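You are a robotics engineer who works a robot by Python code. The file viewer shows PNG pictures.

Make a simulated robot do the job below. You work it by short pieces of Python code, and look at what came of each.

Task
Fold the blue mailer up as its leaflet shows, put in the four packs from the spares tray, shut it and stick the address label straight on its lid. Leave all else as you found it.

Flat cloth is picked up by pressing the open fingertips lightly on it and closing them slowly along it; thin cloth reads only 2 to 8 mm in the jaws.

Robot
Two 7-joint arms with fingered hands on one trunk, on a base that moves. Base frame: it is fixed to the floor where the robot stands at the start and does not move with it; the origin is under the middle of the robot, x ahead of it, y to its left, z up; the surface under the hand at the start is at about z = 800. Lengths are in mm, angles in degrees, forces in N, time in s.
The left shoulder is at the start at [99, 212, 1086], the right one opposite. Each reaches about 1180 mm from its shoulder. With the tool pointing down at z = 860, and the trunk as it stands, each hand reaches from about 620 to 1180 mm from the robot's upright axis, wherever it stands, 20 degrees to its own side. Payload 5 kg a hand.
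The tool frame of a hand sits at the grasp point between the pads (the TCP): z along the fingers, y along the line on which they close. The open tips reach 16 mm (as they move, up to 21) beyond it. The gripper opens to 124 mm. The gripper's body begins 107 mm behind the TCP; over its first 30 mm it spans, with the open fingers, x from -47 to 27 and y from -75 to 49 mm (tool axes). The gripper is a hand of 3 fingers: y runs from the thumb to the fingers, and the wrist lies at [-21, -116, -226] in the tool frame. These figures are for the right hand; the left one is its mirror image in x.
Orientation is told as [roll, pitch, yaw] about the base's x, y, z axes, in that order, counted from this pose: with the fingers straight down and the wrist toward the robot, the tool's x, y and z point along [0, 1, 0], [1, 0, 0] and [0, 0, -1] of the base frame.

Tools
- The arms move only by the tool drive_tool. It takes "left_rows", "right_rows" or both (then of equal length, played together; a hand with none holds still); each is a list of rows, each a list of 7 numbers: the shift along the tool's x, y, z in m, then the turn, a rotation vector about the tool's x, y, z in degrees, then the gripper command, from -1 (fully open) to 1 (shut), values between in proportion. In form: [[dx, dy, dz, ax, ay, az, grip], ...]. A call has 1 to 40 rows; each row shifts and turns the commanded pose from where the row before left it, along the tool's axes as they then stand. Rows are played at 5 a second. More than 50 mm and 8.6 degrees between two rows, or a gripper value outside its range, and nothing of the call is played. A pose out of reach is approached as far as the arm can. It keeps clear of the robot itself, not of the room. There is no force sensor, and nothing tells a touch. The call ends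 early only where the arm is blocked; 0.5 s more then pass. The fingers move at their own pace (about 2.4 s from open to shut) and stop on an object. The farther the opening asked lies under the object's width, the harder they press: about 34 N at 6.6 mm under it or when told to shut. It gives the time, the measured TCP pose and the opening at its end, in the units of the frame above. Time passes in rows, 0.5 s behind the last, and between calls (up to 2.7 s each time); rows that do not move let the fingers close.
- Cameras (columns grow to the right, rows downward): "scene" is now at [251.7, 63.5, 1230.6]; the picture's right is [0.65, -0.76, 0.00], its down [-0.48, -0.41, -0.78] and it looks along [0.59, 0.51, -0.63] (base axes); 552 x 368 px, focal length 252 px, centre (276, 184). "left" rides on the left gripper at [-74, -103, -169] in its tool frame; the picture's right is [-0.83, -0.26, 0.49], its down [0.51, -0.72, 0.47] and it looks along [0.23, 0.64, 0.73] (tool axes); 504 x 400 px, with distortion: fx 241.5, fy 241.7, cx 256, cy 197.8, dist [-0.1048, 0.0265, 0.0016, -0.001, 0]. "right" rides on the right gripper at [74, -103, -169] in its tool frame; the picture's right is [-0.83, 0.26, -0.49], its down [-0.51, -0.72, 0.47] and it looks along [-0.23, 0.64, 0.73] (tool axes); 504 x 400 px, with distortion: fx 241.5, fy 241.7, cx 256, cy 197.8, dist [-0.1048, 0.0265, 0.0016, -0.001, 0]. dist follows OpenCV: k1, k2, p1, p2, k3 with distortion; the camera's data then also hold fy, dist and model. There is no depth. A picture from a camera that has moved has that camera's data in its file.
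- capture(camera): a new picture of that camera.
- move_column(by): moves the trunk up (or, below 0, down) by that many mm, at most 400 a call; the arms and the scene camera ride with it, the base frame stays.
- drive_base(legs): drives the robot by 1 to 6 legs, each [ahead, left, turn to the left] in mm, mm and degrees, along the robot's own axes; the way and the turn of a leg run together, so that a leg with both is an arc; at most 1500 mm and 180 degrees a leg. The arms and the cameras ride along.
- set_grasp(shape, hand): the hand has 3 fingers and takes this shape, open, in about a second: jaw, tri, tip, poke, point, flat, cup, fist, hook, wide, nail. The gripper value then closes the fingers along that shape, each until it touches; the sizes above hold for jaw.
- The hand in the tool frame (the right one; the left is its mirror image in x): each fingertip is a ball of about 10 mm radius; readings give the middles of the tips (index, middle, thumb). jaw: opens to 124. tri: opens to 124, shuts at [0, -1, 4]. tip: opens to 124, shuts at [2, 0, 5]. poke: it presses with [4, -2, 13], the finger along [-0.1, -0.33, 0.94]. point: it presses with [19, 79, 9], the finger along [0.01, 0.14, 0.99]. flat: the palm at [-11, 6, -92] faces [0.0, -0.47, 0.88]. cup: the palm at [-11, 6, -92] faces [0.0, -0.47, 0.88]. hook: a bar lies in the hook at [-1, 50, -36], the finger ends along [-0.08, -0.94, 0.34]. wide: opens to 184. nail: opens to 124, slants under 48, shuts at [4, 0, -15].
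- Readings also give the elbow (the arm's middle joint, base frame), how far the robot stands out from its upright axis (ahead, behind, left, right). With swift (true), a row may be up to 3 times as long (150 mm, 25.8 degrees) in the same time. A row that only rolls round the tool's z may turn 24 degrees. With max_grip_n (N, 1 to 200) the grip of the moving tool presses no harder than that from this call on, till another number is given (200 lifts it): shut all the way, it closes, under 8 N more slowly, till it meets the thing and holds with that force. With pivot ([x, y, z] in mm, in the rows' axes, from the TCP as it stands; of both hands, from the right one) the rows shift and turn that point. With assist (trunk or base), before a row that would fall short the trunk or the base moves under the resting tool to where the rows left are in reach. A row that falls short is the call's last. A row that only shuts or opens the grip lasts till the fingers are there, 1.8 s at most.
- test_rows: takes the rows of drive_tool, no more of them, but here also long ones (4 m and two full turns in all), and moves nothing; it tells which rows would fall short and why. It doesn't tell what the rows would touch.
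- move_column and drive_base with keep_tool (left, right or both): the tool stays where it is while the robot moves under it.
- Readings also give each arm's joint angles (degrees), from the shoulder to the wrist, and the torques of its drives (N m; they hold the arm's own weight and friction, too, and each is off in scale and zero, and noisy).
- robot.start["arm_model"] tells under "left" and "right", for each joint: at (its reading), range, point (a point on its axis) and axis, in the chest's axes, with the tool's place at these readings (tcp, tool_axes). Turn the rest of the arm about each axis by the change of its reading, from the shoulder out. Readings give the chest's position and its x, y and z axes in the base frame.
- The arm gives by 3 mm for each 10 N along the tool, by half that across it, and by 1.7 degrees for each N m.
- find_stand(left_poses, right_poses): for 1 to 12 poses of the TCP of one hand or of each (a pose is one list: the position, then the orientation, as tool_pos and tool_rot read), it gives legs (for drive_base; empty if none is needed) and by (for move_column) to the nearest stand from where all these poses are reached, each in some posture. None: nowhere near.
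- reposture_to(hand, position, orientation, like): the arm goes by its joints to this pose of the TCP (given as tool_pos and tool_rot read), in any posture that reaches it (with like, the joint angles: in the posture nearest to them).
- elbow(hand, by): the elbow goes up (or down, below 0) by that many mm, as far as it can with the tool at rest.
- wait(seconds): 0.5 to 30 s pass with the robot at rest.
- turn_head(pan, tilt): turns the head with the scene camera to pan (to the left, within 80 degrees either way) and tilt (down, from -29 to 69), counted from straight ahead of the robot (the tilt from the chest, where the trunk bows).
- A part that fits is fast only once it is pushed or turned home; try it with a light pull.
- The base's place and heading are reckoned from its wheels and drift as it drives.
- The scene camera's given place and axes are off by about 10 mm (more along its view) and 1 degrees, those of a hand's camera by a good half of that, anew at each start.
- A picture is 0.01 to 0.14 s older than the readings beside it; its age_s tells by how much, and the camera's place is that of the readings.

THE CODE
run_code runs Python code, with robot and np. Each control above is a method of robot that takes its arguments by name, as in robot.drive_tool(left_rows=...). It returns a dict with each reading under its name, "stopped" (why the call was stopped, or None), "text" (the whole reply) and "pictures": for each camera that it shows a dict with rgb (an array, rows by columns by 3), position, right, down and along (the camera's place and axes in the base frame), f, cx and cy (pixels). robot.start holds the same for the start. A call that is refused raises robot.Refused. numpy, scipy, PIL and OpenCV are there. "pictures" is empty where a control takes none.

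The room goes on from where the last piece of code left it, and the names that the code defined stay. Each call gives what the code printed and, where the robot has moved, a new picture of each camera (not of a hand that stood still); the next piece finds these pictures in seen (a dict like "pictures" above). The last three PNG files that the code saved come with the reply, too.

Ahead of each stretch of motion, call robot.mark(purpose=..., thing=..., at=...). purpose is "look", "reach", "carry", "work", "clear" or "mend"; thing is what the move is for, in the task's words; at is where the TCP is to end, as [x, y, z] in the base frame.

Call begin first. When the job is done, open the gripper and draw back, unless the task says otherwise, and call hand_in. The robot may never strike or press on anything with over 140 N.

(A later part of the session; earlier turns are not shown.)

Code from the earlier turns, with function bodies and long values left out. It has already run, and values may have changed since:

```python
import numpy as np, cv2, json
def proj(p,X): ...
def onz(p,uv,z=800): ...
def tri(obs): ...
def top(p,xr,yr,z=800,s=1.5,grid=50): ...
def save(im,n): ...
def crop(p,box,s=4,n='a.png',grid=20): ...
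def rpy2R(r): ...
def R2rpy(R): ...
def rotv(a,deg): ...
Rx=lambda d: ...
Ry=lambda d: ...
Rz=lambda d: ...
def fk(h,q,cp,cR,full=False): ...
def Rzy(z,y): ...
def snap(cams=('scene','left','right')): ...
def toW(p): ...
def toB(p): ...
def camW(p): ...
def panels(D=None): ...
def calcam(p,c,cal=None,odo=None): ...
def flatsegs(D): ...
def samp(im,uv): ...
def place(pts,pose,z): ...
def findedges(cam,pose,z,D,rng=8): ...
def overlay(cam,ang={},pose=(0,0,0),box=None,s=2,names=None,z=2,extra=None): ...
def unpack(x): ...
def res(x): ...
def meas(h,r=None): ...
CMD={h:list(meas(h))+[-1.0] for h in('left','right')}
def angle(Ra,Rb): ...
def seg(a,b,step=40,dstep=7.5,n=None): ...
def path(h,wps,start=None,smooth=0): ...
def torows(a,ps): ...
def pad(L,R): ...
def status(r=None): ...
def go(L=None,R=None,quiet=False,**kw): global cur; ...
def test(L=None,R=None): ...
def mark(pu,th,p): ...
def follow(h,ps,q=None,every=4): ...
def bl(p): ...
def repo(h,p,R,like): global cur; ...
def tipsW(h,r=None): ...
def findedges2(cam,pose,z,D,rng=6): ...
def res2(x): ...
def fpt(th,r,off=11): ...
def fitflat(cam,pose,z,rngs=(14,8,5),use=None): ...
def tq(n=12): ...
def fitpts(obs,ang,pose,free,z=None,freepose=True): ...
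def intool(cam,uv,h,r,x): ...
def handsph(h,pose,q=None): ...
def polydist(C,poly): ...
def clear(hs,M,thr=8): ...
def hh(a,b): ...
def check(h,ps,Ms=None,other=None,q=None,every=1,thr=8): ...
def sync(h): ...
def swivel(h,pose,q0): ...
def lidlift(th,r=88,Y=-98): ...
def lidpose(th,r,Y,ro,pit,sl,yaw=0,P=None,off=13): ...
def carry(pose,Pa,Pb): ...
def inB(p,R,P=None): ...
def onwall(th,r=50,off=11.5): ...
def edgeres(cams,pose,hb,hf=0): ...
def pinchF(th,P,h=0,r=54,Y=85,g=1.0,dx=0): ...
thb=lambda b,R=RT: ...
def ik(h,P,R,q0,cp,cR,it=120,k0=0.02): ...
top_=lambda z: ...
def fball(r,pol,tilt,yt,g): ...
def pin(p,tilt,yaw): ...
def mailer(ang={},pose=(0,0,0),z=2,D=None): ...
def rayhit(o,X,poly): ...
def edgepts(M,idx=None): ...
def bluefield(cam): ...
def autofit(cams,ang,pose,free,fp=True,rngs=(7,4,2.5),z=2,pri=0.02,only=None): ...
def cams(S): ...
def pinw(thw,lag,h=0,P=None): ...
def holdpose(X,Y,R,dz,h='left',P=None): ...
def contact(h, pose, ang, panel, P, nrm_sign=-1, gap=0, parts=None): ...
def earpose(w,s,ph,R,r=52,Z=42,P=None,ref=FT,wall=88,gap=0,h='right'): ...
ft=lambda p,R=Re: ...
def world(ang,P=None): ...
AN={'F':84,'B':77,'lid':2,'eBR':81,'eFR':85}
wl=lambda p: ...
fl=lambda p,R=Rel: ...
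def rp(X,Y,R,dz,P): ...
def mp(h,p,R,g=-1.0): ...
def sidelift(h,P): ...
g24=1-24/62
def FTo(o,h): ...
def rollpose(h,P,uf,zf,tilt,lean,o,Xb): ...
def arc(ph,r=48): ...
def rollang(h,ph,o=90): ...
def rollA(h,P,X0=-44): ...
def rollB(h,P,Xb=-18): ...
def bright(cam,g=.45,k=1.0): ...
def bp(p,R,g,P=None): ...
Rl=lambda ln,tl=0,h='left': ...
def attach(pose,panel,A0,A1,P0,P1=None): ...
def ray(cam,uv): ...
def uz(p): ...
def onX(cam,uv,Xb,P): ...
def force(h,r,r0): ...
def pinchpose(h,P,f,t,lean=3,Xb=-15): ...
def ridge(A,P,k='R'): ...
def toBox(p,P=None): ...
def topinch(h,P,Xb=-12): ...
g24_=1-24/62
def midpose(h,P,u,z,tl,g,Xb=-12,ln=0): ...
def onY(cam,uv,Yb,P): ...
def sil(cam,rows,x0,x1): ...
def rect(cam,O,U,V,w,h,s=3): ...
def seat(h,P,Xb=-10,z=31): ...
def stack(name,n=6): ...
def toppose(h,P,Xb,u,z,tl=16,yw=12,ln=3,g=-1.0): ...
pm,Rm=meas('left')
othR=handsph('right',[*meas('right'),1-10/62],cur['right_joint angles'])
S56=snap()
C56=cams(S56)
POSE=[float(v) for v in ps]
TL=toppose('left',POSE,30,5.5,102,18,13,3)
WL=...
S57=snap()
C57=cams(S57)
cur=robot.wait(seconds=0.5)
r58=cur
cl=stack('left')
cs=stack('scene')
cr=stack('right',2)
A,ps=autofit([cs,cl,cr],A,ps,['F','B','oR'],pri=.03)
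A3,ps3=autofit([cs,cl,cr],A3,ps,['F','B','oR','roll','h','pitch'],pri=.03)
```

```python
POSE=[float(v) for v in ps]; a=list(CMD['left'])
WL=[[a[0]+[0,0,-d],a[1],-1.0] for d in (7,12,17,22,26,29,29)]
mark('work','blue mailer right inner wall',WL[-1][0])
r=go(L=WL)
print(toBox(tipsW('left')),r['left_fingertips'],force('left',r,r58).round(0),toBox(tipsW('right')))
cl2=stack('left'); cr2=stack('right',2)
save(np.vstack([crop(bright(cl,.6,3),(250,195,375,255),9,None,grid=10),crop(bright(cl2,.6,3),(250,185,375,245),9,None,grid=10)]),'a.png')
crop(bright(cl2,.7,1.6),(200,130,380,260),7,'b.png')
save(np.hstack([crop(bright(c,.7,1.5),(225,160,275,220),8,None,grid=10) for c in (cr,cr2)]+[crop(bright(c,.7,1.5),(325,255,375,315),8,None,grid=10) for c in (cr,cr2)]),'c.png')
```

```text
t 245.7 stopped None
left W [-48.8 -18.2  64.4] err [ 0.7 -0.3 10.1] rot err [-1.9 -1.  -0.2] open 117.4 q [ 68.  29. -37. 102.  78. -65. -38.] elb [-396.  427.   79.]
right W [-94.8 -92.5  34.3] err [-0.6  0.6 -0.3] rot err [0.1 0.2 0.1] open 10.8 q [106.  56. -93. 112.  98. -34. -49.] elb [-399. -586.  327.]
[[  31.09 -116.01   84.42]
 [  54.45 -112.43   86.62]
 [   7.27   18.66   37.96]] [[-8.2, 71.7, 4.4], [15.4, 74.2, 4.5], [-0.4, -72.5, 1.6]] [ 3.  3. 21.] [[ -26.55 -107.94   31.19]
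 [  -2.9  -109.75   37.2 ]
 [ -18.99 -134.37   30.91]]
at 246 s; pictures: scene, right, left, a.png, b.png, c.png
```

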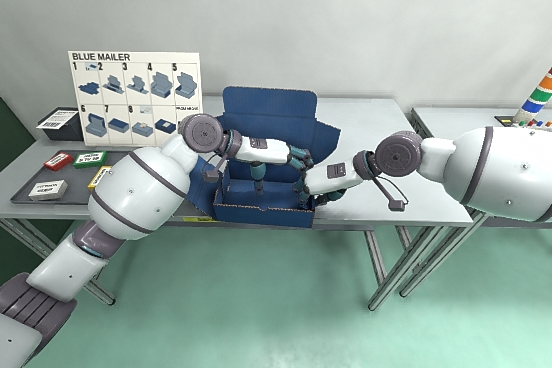

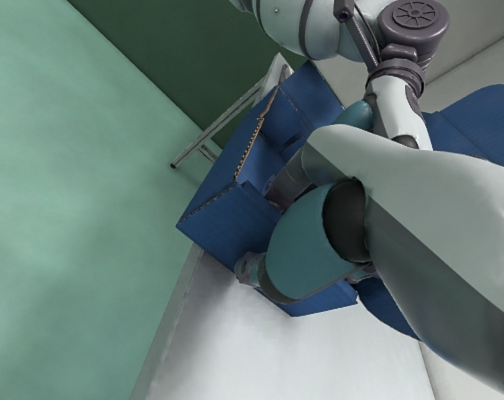

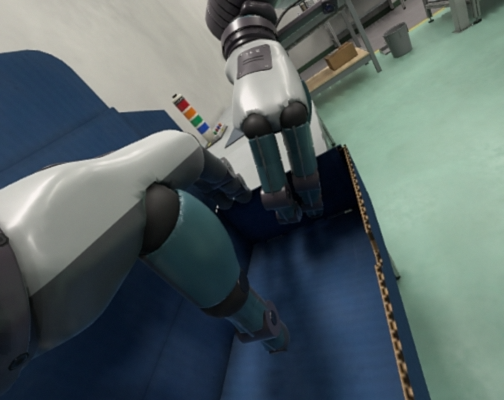

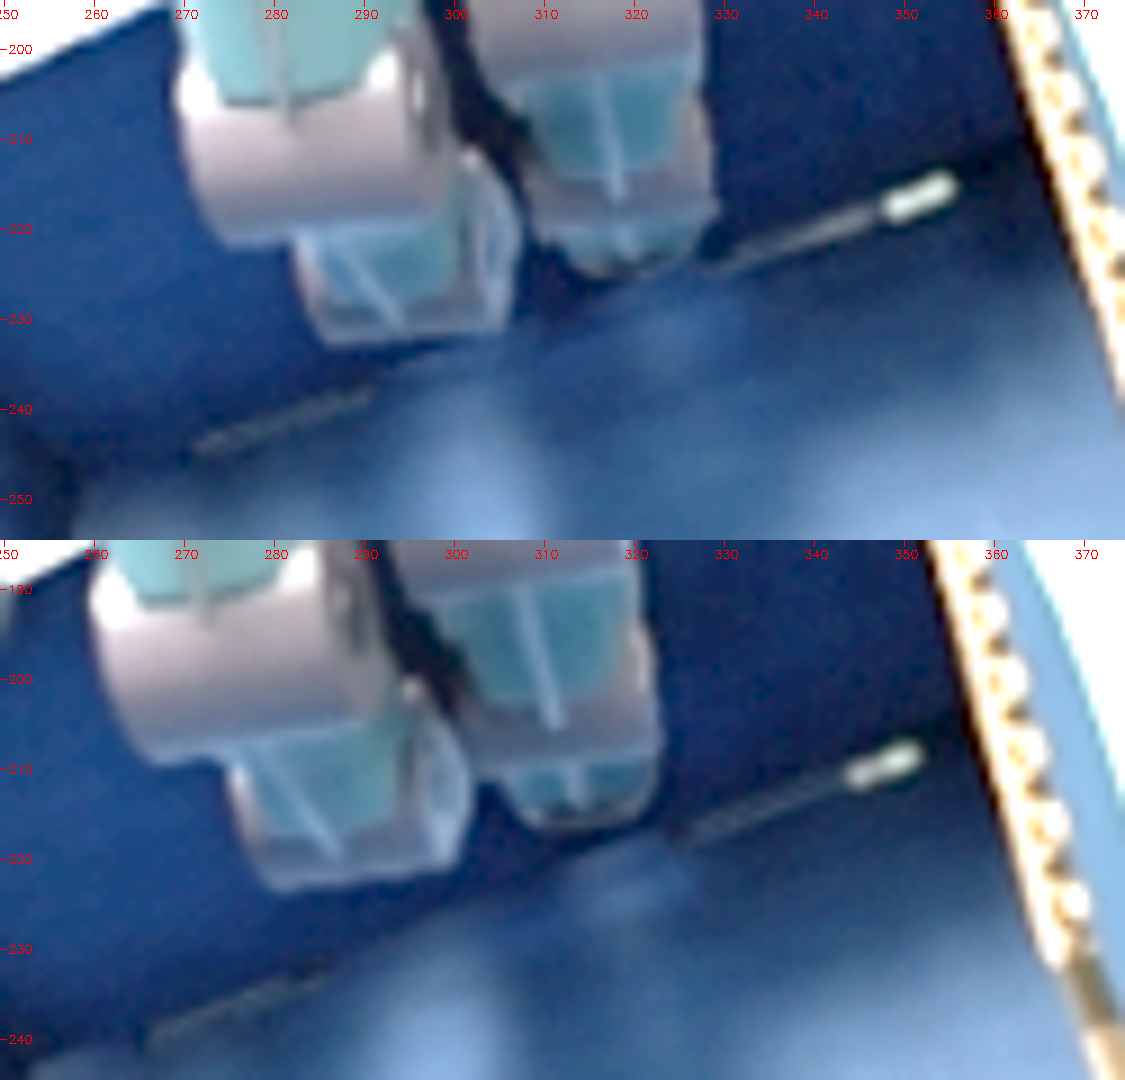

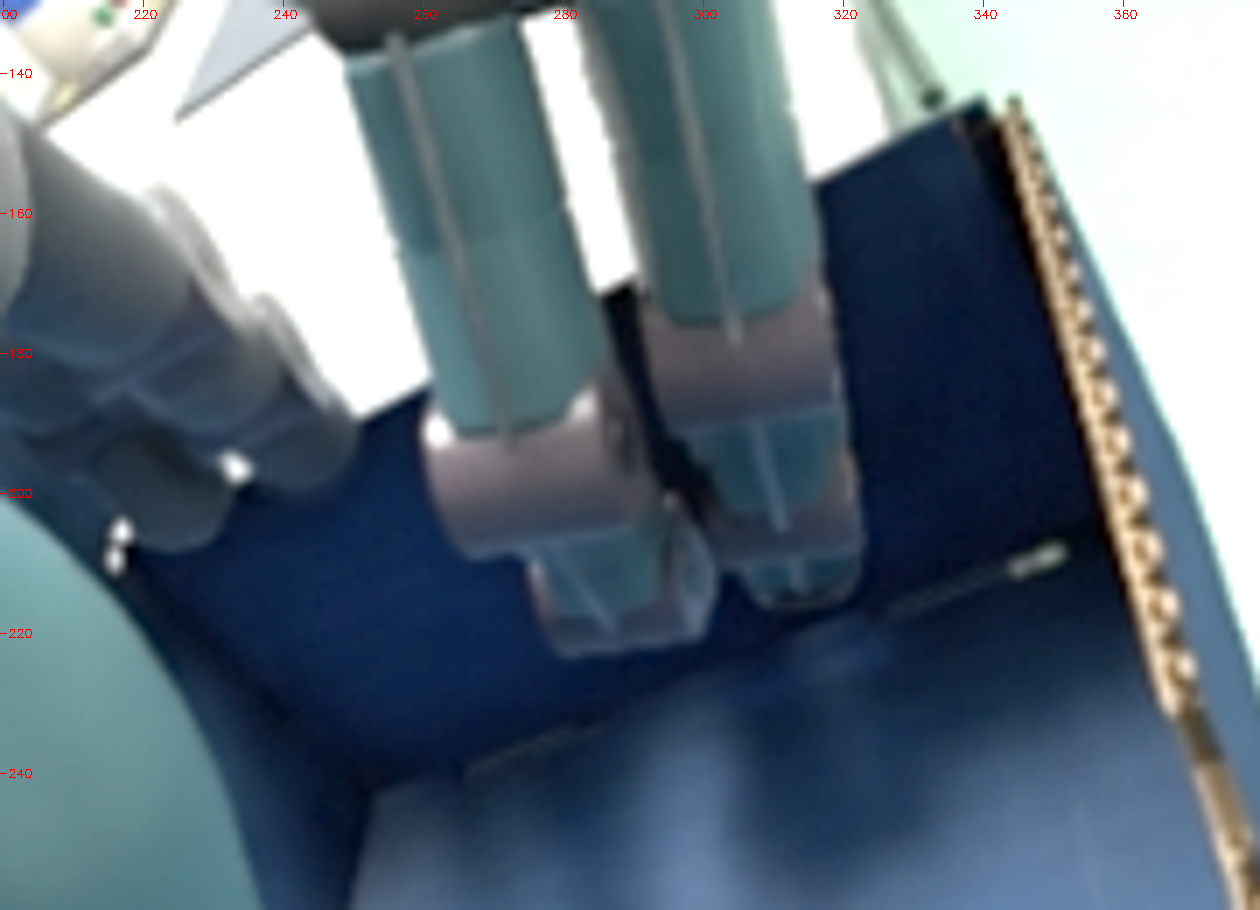

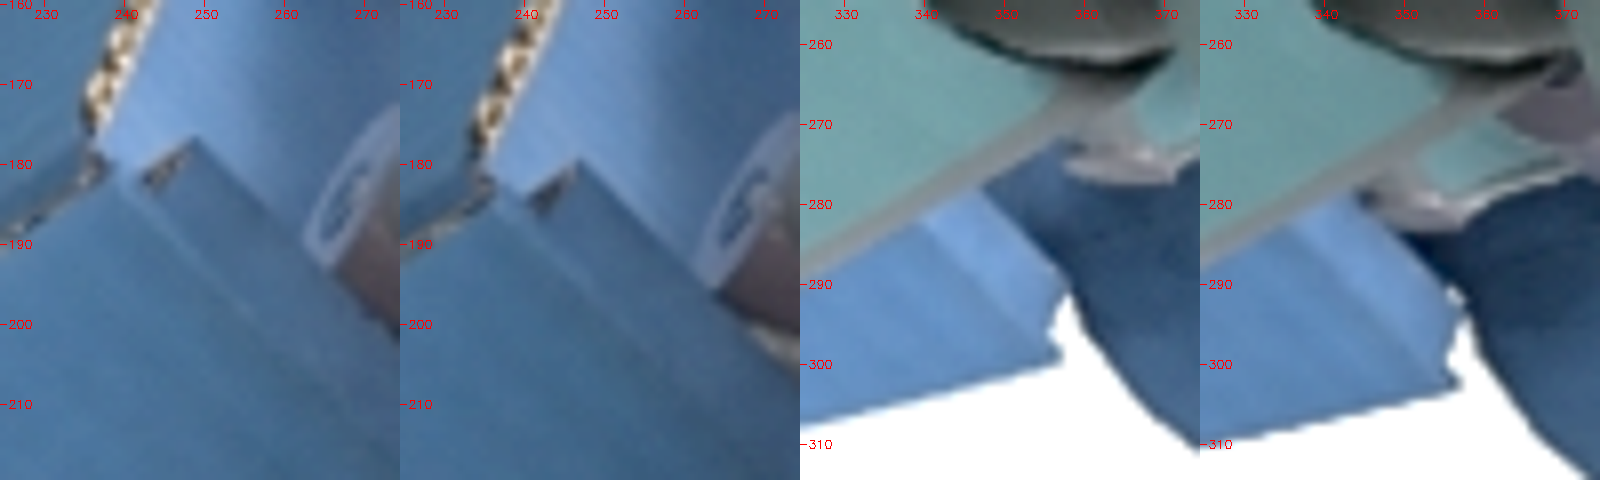

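```python
a=list(CMD['left'])
WL=[[a[0]+[0,0,-d],a[1],-1.0] for d in (4,8,12,15,15)]
mark('work','blue mailer right inner wall',WL[-1][0])
r=go(L=WL)
print(toBox(tipsW('left')),r['left_fingertips'],force('left',r,r58).round(0),toBox(tipsW('right')))
cl3=stack('left'); cr3=stack('right',2)
save(np.vstack([crop(bright(cl2,.6,3),(250,185,375,245),9,None,grid=10),crop(bright(cl3,.6,3),(245,182,370,242),9,None,grid=10)]),'a.png')
crop(bright(cl3,.7,1.6),(200,130,380,260),7,'b.png')
save(np.hstack([crop(bright(c,.7,1.5),(225,160,275,220),8,None,grid=10) for c in (cr2,cr3)]+[crop(bright(c,.7,1.5),(325,255,375,315),8,None,grid=10) for c in (cr2,cr3)]),'c.png')
```

```text
t 248.1 stopped None
left W [-50.  -18.4  59.6] err [-0.5 -0.6 20.3] rot err [-4.3 -1.7  0. ] open 116.8 q [ 67.  29. -36. 102.  80. -63. -40.] elb [-409.  428.   75.]
right W [-94.9 -91.9  34.9] err [-0.7  1.2  0.3] rot err [0.  0.2 0.1] open 7.0 q [106.  56. -93. 112.  98. -34. -49.] elb [-399. -586.  327.]
[[  29.56 -111.77   81.23]
 [  53.11 -111.72   84.08]
 [   6.15   16.46   29.35]] [[-7.7, 67.9, 4.2], [15.2, 74.0, 5.2], [-0.6, -72.2, 2.8]] [ 9.  3. 37.] [[ -26.6  -107.41   31.77]
 [  -4.17 -108.21   36.97]
 [ -18.06 -133.42   31.03]]
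at 249 s; pictures: scene, left, a.png, b.png, c.png
```

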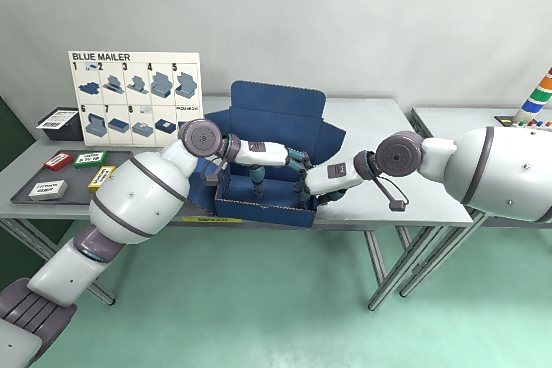

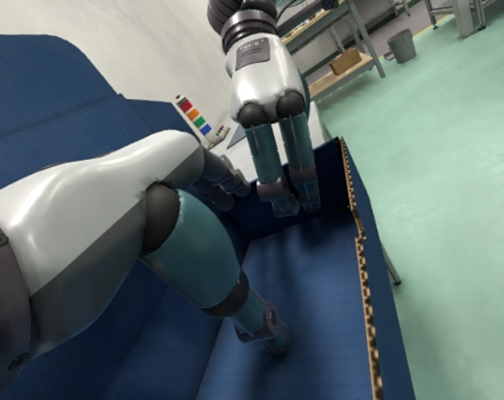

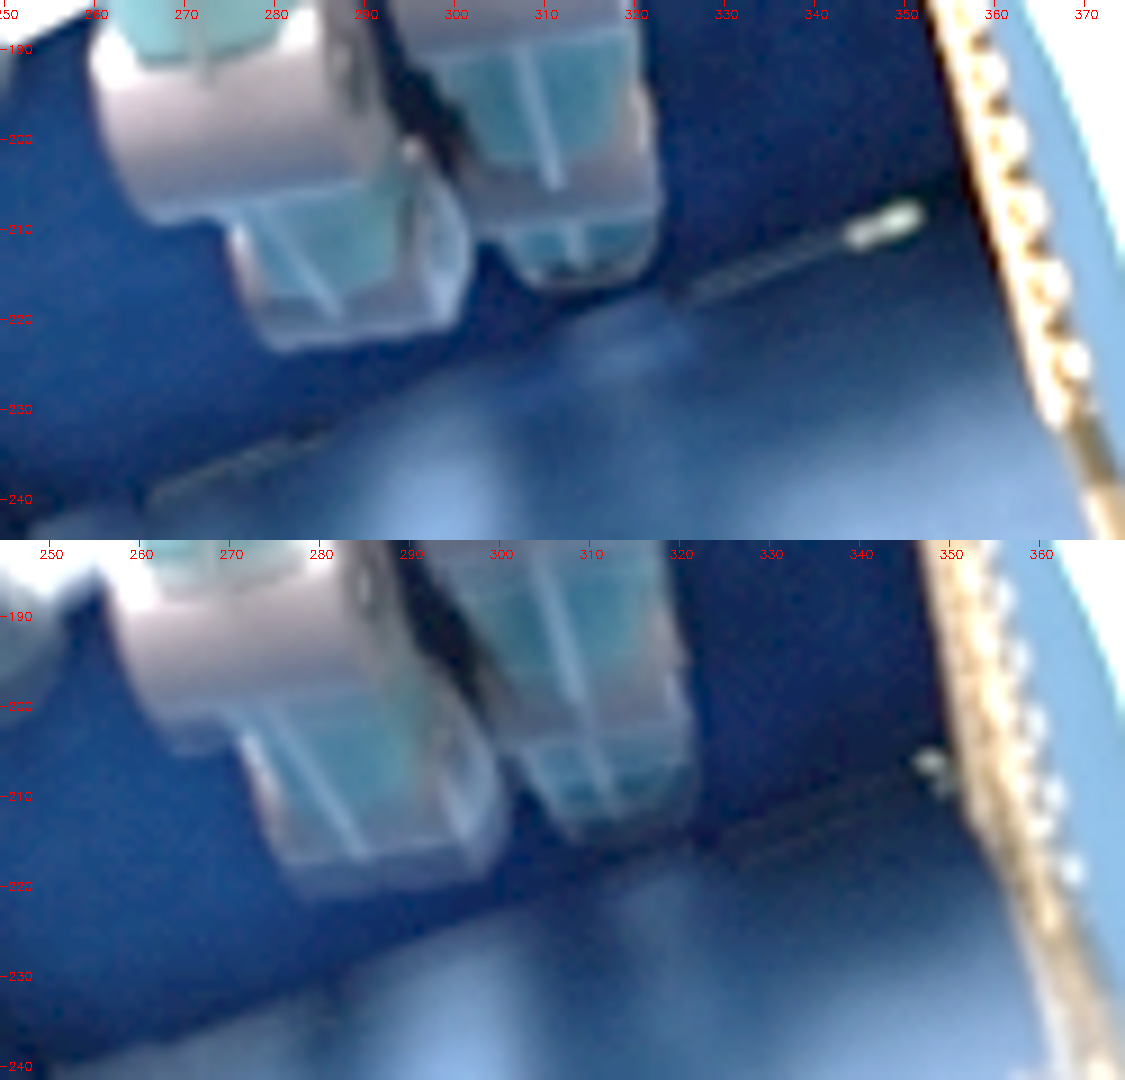

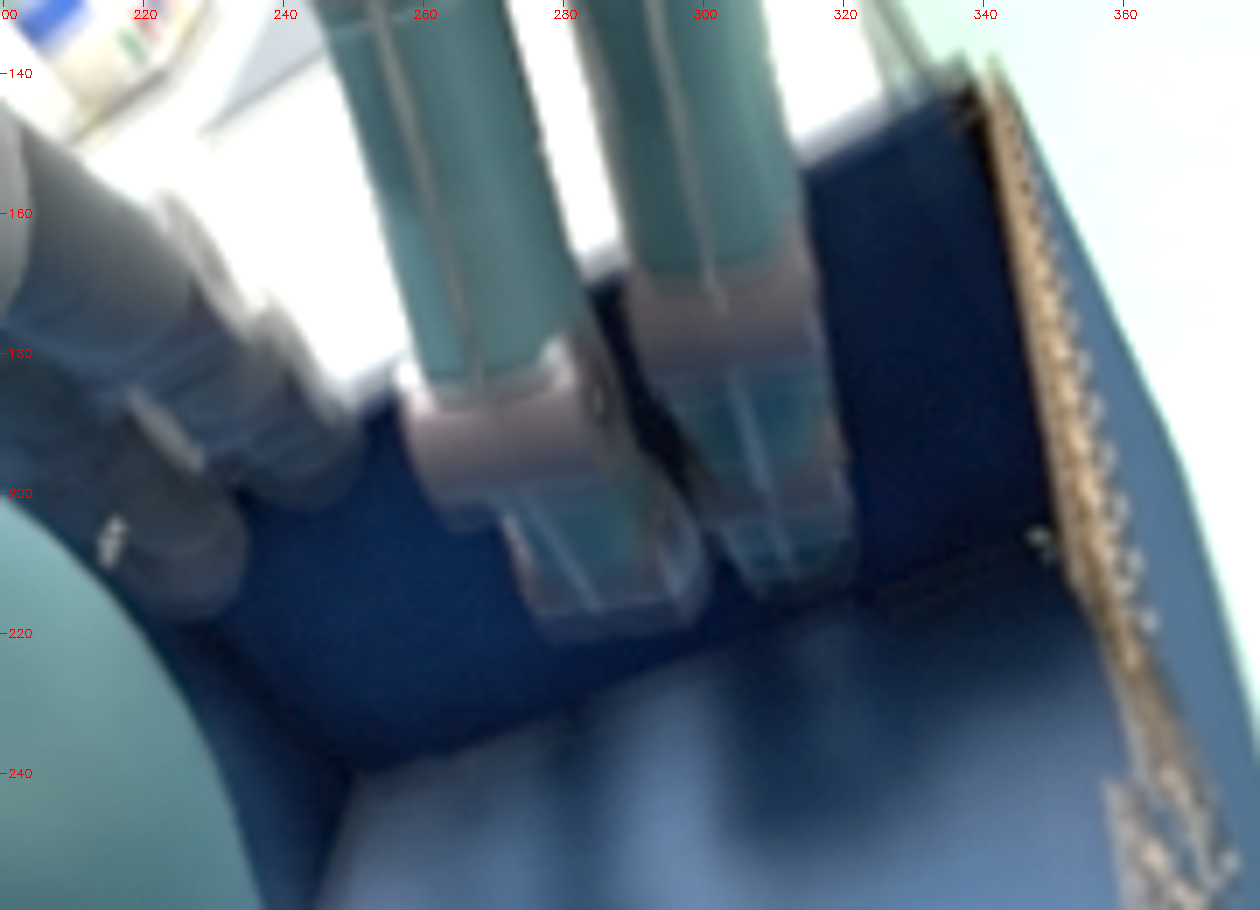

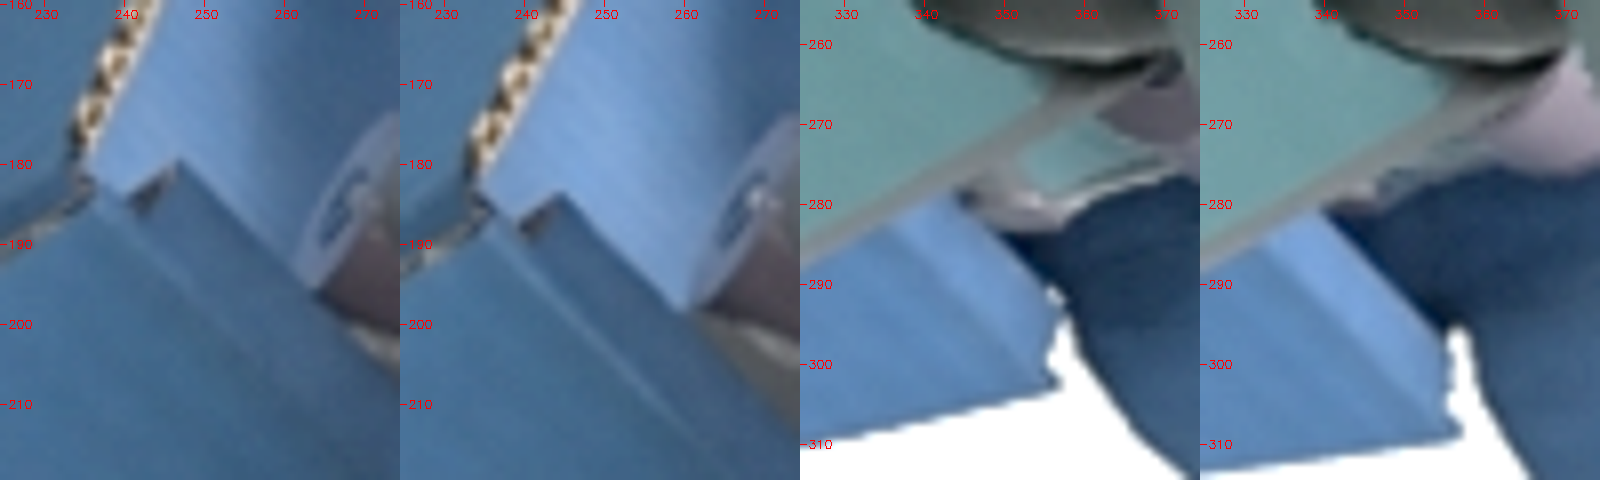

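```python
a=list(CMD['left'])
WL=[[a[0]+d,a[1],-1.0] for d in ([0,3,16],[0,8,30],[0,14,44],[0,20,54])]
mark('clear','blue mailer right inner wall',WL[-1][0])
r=go(L=WL)
S59=snap(); C59=cams(S59)
A,ps=autofit(C59,{**A,'sR':90,'iR':90,'oR':90},POSE,['F','B','oR'],pri=.03)
print(toBox(tipsW('left'),ps),toBox(tipsW('right'),ps))
cl4=stack('left'); cr4=stack('right',2)
crop(bright(cl4,.6,2.6),(200,140,390,280),7,'b.png')
save(np.hstack([crop(bright(c,.7,1.5),(225,160,275,220),8,None,grid=10) for c in (cr,cr4)]+[crop(bright(c,.7,1.5),(325,255,375,315),8,None,grid=10) for c in (cr,cr4)]),'c.png')
```

```text
t 250.2 stopped None
left W [-50.7   2.8  93.5] err [-1.3  0.6  0.2] rot err [ 0.6 -0.4  0.1] open 116.9 q [ 71.  31. -37. 104.  79. -68. -34.] elb [-390.  441.  102.]
right W [-94.8 -91.3  35.5] err [-0.6  1.8  0.9] rot err [0.1 0.3 0.1] open 7.5 q [106.  56. -93. 112.  98. -34. -49.] elb [-399. -586.  327.]
n [251, 104, 125] med 0.35 [-65.88  29.5   -4.1 ] {'F': 89.0, 'B': 90.8, 'oR': 89.7}
[[ 26.86 -94.37 110.19]
 [ 49.47 -88.04 111.21]
 [ -1.63  39.54  69.55]] [[ -27.48 -107.42   32.4 ]
 [  -5.03 -107.65   37.57]
 [ -18.77 -133.67   31.18]]
at 252 s; pictures: scene, left, b.png, c.png
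```

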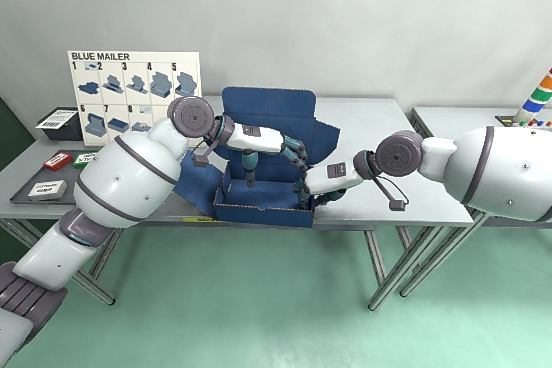

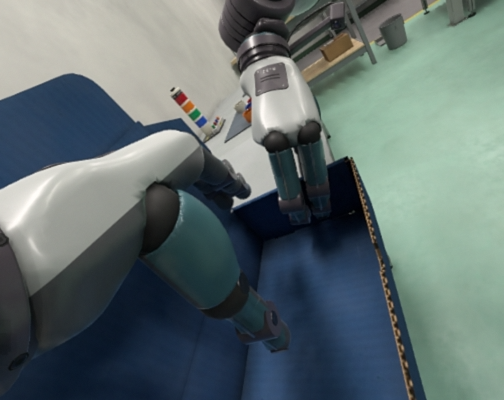

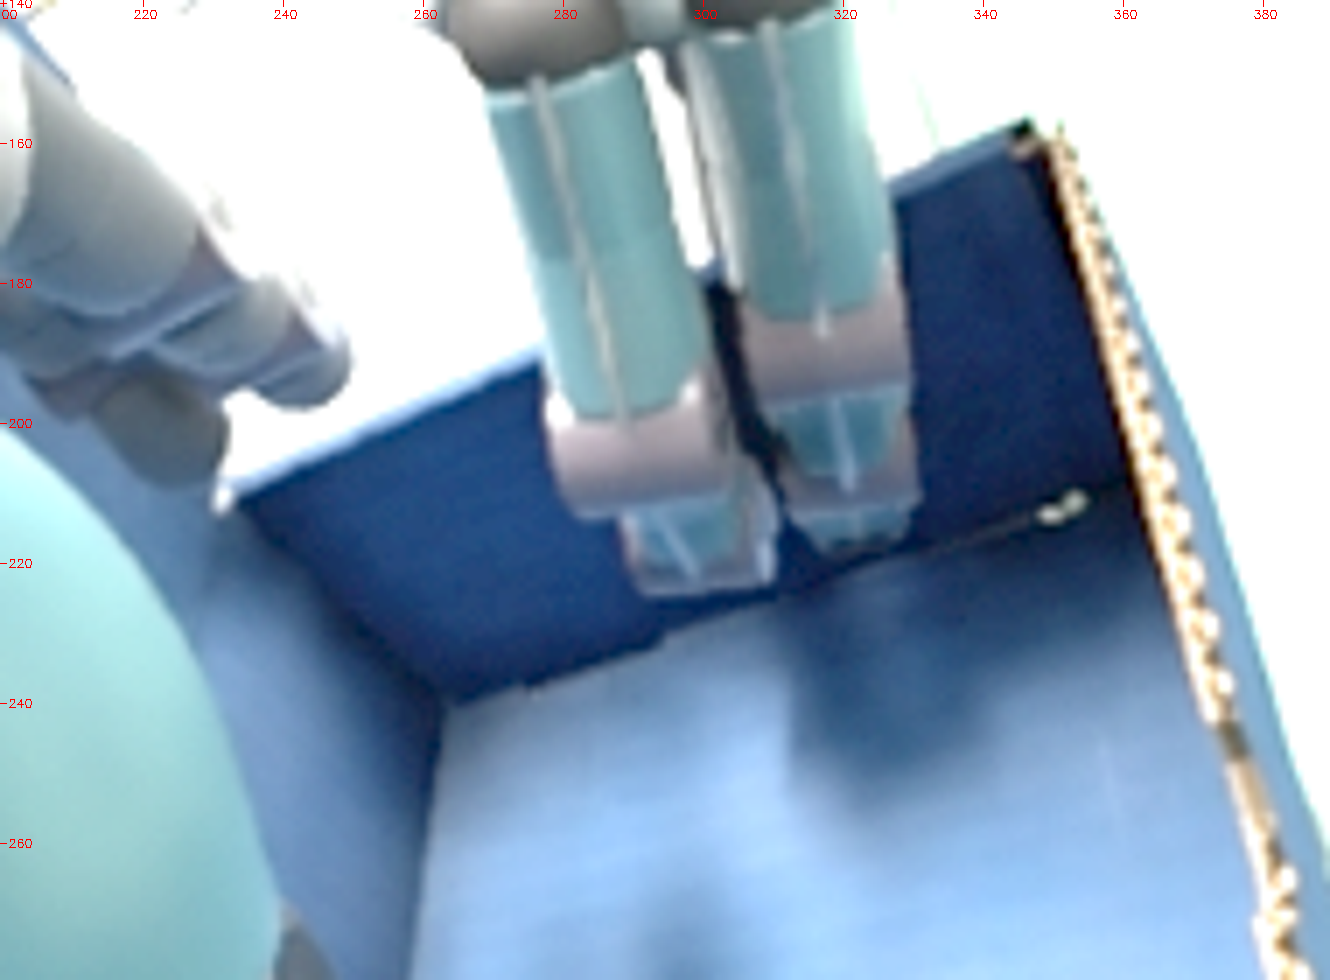

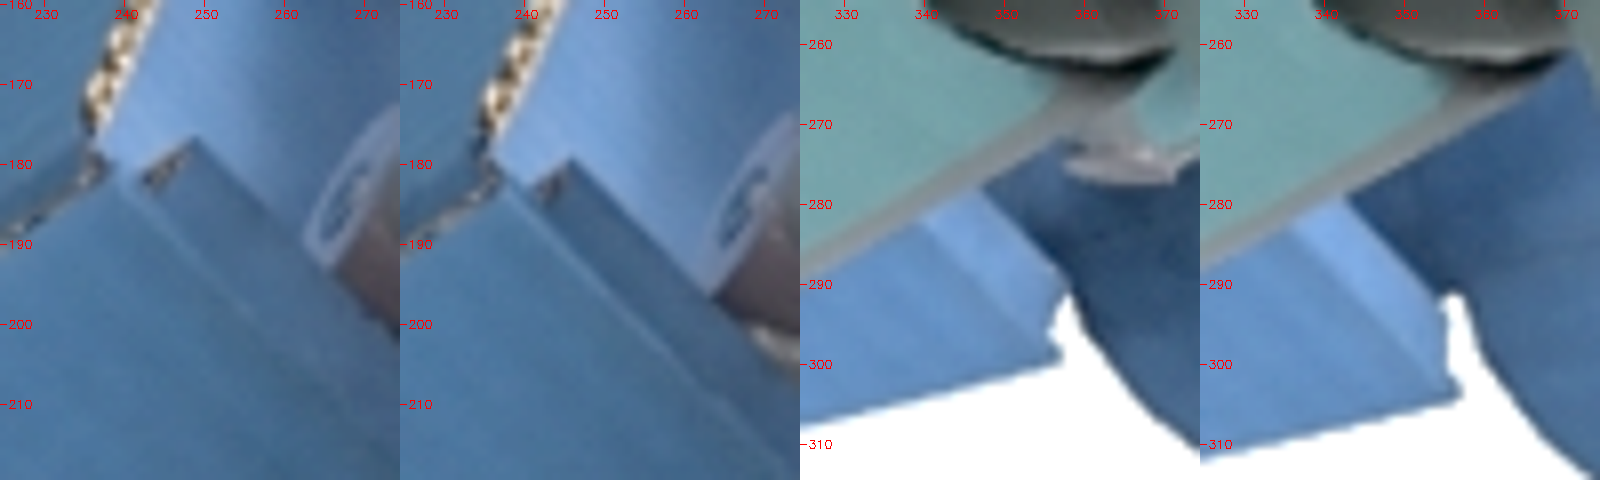

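```python
b=CMD['right']
mark('clear','blue mailer right inner wall',b[0])
r=go(R=[[b[0],b[1],1-30/62]]*2,max_grip_n=200)
cur=robot.wait(seconds=1.0)
S60=snap(); C60=cams(S60)
A,ps=autofit(C60,A,ps,['F','B','oR','oL','iL'],pri=.03)
print(toBox(tipsW('right'),ps))
crop(bright(stack('left',3),.6,2.6),(200,140,390,280),7,'b.png')
save(overlay(C60[0],A,ps,(170,70,390,240),5),'a.png')
```

```text
t 253.7 stopped None
left W [-50.7   2.6  93.2] err [-1.2  0.5 -0.1] rot err [ 0.5 -0.2  0. ] open 116.9 q [ 71.  31. -37. 104.  79. -68. -34.] elb [-390.  441.  102.]
right W [-94.8 -91.4  35.3] err [-0.6  1.7  0.7] rot err [0.2 0.3 0.1] open 30.2 q [106.  56. -93. 112.  98. -34. -49.] elb [-401. -585.  327.]
n [253, 94, 135] med 0.33 [-66.    29.16  -4.18] {'F': 88.8, 'B': 90.6, 'oR': 89.9, 'oL': 50.5, 'iL': -6.8}
[[ -27.68  -97.51   32.38]
 [  -5.43  -96.98   38.57]
 [ -16.75 -147.01   27.1 ]]
at 256 s; pictures: scene, right, b.png, a.png
```

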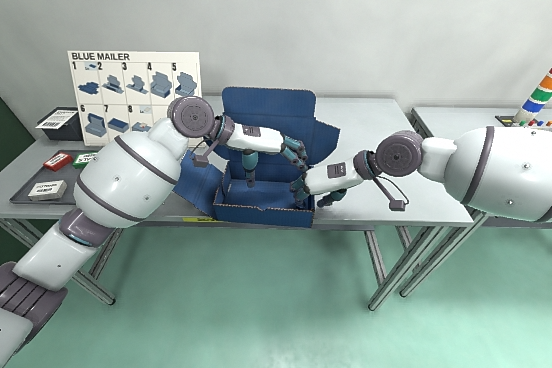

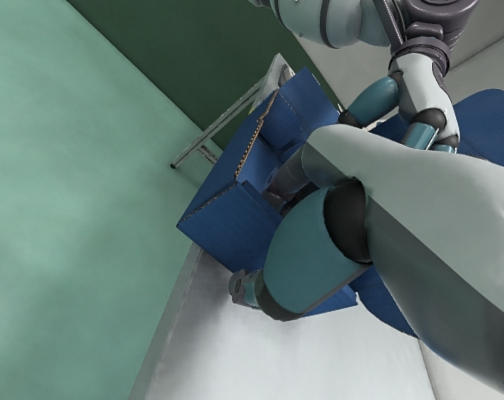

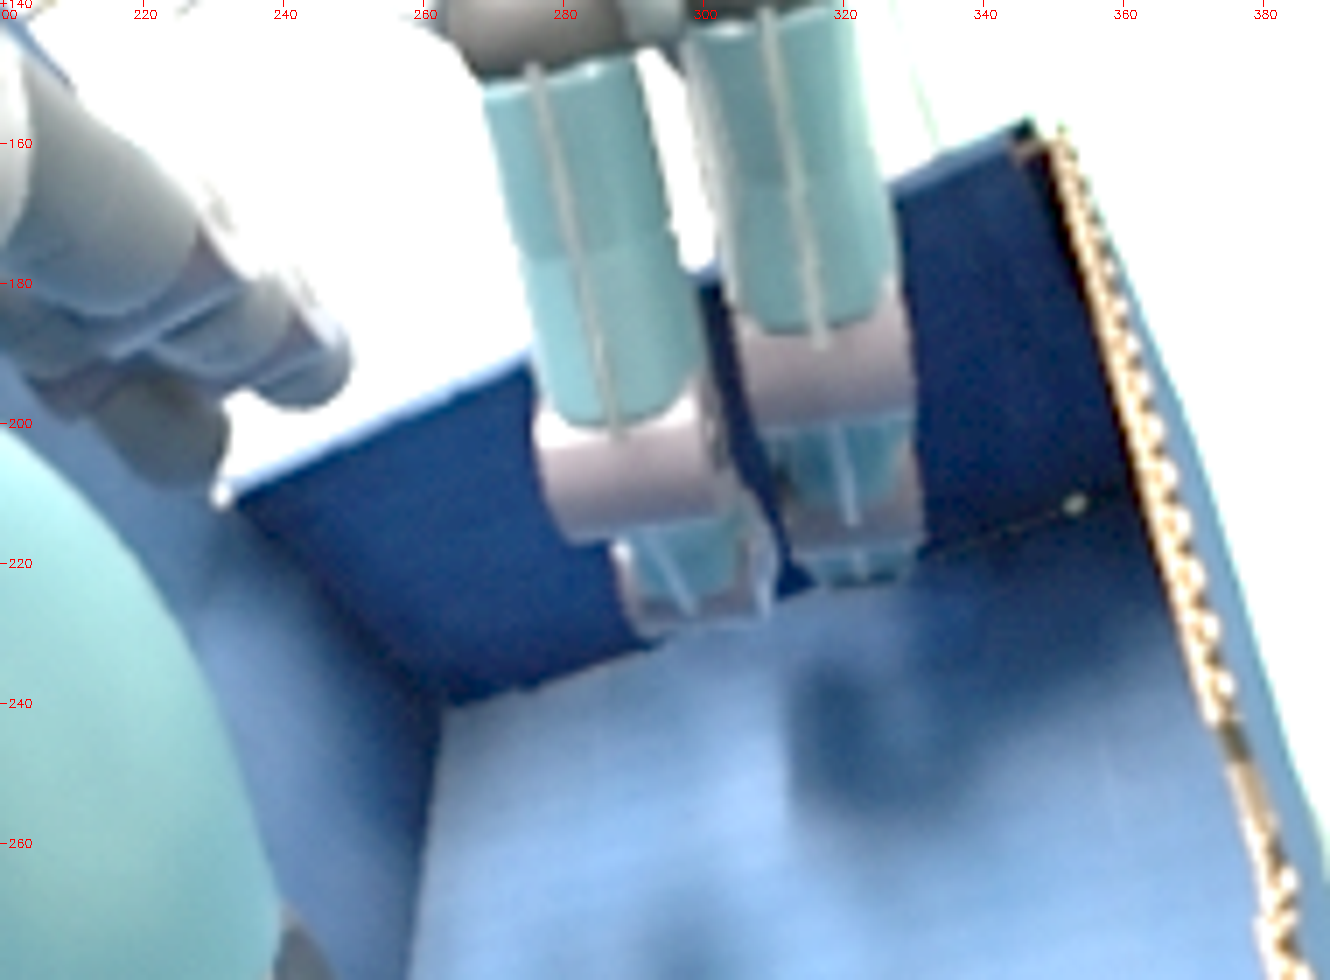

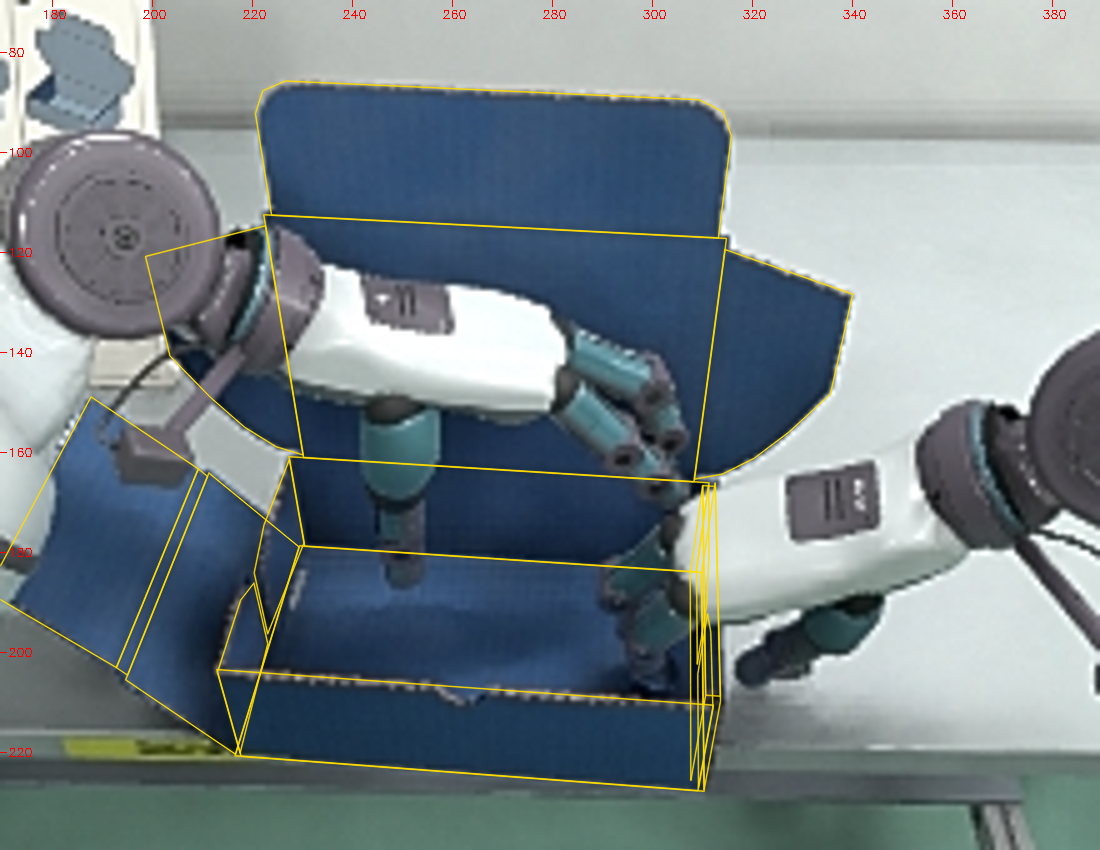

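```python
P0=[float(v) for v in ps]; P1=[-25,10,0.0]
A,_=autofit(C60,{**A,'eFL':88,'eBL':78},P0,['eFL','eBL','oL','iL'],fp=False,pri=.03)
AN.update(F=89,B=90.5,lid=0,oR=90,sR=90,iR=90,eFR=90,eBR=90,eFL=88,eBL=78,oL=50.5,iL=-3,sL=-3)
def carry(pose,Pa,Pb):
    R=Rz(Pb[2]-Pa[2]); return [R@(pose[0]-[Pa[0],Pa[1],0])+[Pb[0],Pb[1],0],R@pose[1],pose[2]]
a=[meas('right')[0],CMD['right'][1],1.0]
WR_=[a]*6; Ps=[P0]*6
for u in (.1,.3,.55,.8,.95,1):
    P=list(np.array(P0)*(1-u)+np.array(P1)*u); WR_.append(carry(a,P0,P)); Ps.append(P)
b=WR_[-1]; WR_+=[[b[0],b[1],1-24/62]]*2
hold=bp([-12,-42,8],Rl(6,0,'right'),g24,P1)
WR_+=path('right',[(*bp([-18,-119,88],Rl(11,4,'right'),g24,P1),26),(*bp([-16,-95,104],Rl(9,2,'right'),g24,P1),30),(*bp([-14,-58,92],Rl(7,0,'right'),g24,P1),30),(hold[0]+[0,0,24],hold[1],g24,24),(hold[0],hold[1],g24,8)],start=WR_[-1])
Ps+=[P1]*(len(WR_)-len(Ps))
LW=[rollpose('left',P,u,z,tl,ln,o,-14)+[st] for P,u,z,tl,ln,o,st in [(P0,165,158,12,8,80,24),(P1,40,172,15,12,54,32),(P1,-70,162,22,12,54,30),(P1,-120,136,30,12,54,22),(P1,-126,106,33,12,54,14)]]
WL=path('left',LW,smooth=1)
n,d=pad(WL,WR_); print(len(WL),len(WR_))
Ms=[world(AN,P) for P in Ps]+[world(AN,P1)]*10
check('left',d['left'],Ms,[handsph('right',b) for b in d['right']],thr=12,every=1)
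check('right',d['right'][12:],Ms[12:],thr=8)
test(L=WL,R=WR_)
```

```text
n [243, 95, 135] med 0.25 [-66.    29.16  -4.18] {'eFL': 86.4, 'eBL': 89.7, 'oL': 50.9, 'iL': -7.5}
18 26
0 [ 85.  42. -56. 105.  92. -56. -36.]  39  | hands idx/mid:14
1 [ 85.  42. -54. 105.  93. -60. -39.]  39  | hands idx/mid:14
2 [ 85.  41. -51. 106.  94. -65. -41.]  38  | hands idx/mid:24
3 [ 84.  42. -49. 107.  95. -68. -44.]  37  | hands idx/mid:42
4 [ 84.  43. -47. 106.  96. -69. -46.]  38  | hands idx/mid:66
5 [ 82.  44. -45. 106.  97. -69. -47.]  38  | hands idx/mid:93
6 [ 81.  46. -43. 105.  98. -69. -49.]  39  | hands idx/mid:120
7 [ 80.  47. -41. 104.  99. -68. -52.]  40  | hands idx/mid:150
8 [ 78.  49. -39. 103. 102. -68. -55.]  41  | hands idx/mid:179
9 [ 76.  51. -37. 101. 106. -68. -59.]  43  | hands idx/mid:209
10 [ 74.  53. -34. 100. 109. -69. -63.]  44  | hands idx/mid:238
11 [ 72.  54. -33.  98. 113. -69. -67.]  46  | hands idx/mid:262
12 [ 70.  55. -32.  96. 117. -68. -71.]  47  | hands idx/mid:272
13 [ 69.  56. -32.  94. 121. -68. -76.]  43  | hands idx/mid:287
14 [ 67.  57. -32.  92. 125. -68. -80.]  39  | hands idx/mid:294
15 [ 67.  58. -33.  91. 128. -67. -82.]  36 iL/idx:10 | hands mid/mid:295
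16 [ 67.  58. -34.  90. 130. -67. -85.]  34 iL/idx:10 | hands mid/mid:294
17 [ 66.  58. -36.  89. 132. -66. -87.]  32  | hands mid/mid:271
18 [ 67.  58. -36.  89. 132. -66. -87.]  32  | hands mid/mid:252
19 [ 67.  58. -36.  89. 132. -66. -87.]  32  | hands mid/mid:232
20 [ 67.  58. -36.  89. 132. -66. -87.]  32  | hands mid/mid:227
21 [ 67.  58. -36.  89. 132. -66. -87.]  32  | hands idx/mid:224
22 [ 67.  58. -36.  89. 132. -66. -87.]  32  | hands idx/mid:220
23 [ 67.  58. -36.  89. 132. -66. -87.]  32  | hands idx/mid:221
24 [ 67.  58. -36.  89. 132. -66. -87.]  32  | hands idx/mid:222
25 [ 67.  58. -36.  89. 132. -66. -87.]  32  | hands idx/mid:224
0 [ 86.  50. -64. 102.  98. -53. -61.]  42 eFR/idx:8 iR/idx:4 iR/mid:5
1 [ 84.  50. -62. 102.  97. -53. -61.]  42 eFR/idx:8 iR/idx:4 iR/mid:5
2 [ 85.  49. -60. 103.  94. -57. -56.]  41 oR/thb:8 iR/idx:5 iR/mid:6
3 [ 86.  48. -58. 103.  92. -62. -52.]  41 oR/thb:7 sR/mid:7 iR/idx:6 iR/mid:7
4 [ 86.  46. -56. 103.  91. -66. -48.]  41 oR/thb:8 sR/thb:8
5 [ 88.  42. -55. 102.  89. -71. -44.]  42 
6 [ 89.  40. -57. 101.  88. -71. -43.]  43 
7 [ 90.  38. -59. 100.  87. -71. -41.]  44 
8 [ 90.  38. -61.  99.  87. -69. -41.]  45 
9 [ 91.  38. -64.  98.  87. -67. -42.]  46 
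10 [ 91.  38. -67.  97.  87. -64. -43.]  47 
11 [ 91.  38. -68.  96.  88. -63. -43.]  48 base/idx:5 base/mid:7 base/thb:6 sR/thb:6 iR/thb:6 table/idx:8
12 [ 91.  38. -69.  96.  88. -62. -43.]  48 base/idx:-3 base/mid:-1 base/thb:-2 sR/thb:5 iR/thb:5 table/idx:0
13 [ 91.  38. -70.  96.  88. -61. -44.]  48 base/idx:-11 base/mid:-9 base/thb:-10 sR/thb:3 iR/thb:3 table/idx:-8
26 rows: every row is in reach
left fingertips at the last pose, as now bent (base frame): [[503.0, 315.0, 926.0], [525.0, 325.0, 930.0], [471.0, 434.0, 853.0]]
right fingertips at the last pose, as now bent (base frame): [[587.0, 94.0, 802.0], [609.0, 103.0, 805.0], [611.0, 50.0, 804.0]]
at 259 s; pictures: scene
```

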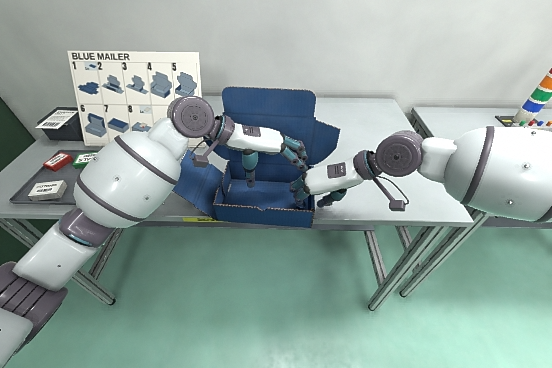

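```python
hold=bp([-12,-37,8],Rl(6,0,'right'),g24,P1)
WR_=WR_[:14]+path('right',[(*bp([-18,-119,88],Rl(11,4,'right'),g24,P1),26),(*bp([-16,-95,104],Rl(9,2,'right'),g24,P1),30),(*bp([-14,-54,92],Rl(7,0,'right'),g24,P1),30),(hold[0]+[0,0,24],hold[1],g24,24),(hold[0],hold[1],g24,8)],start=WR_[13])
mark('reach','blue mailer left side wall',WL[-1][0])
r=go(L=WL,R=WR_)
S61=snap(); C61=cams(S61)
A,ps=autofit(C61,AN,P1,['F','B','oL','iL'],pri=.03)
print(toBox(tipsW('left'),ps),toBox(tipsW('right'),ps))
save(overlay(C61[0],A,ps,(150,60,370,240),5),'a.png')
save(overlay(bright(C61[2],.6,1.6),A,ps,(130,20,400,330),3,names=['eFL','eBL','oL','iL','base']),'b.png')
```

```text
t 265.0 stopped None
left W [-42.1 289.5  94.7] err [ 1.3 -2.4  5.3] rot err [ 0.6 -0.5 -0.2] open 51.8 q [ 58.  45. -13.  89. 114. -79. -78.] elb [-497.  546.  116.]
right W [-35.9 -25.4  20.4] err [ 1.1  1.6 12.4] rot err [ 0.8 -0.1 -0. ] open 24.5 q [110.  39. -96.  95. 103. -46. -45.] elb [-301. -486.  332.]
n [269, 173, 148] med 0.53 [-35.75  10.71   5.3 ] {'F': 88.6, 'B': 90.0, 'oL': 50.3, 'iL': -1.6}
[[  9.29 245.37 109.05]
 [ 31.45 245.95 112.35]
 [ 23.11 307.97  71.09]] [[-10.58 -16.24  16.39]
 [ 15.28 -15.34  17.17]
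 [ -5.75 -57.58  16.95]]
at 265 s; pictures: scene, right, left, a.png, b.png
```

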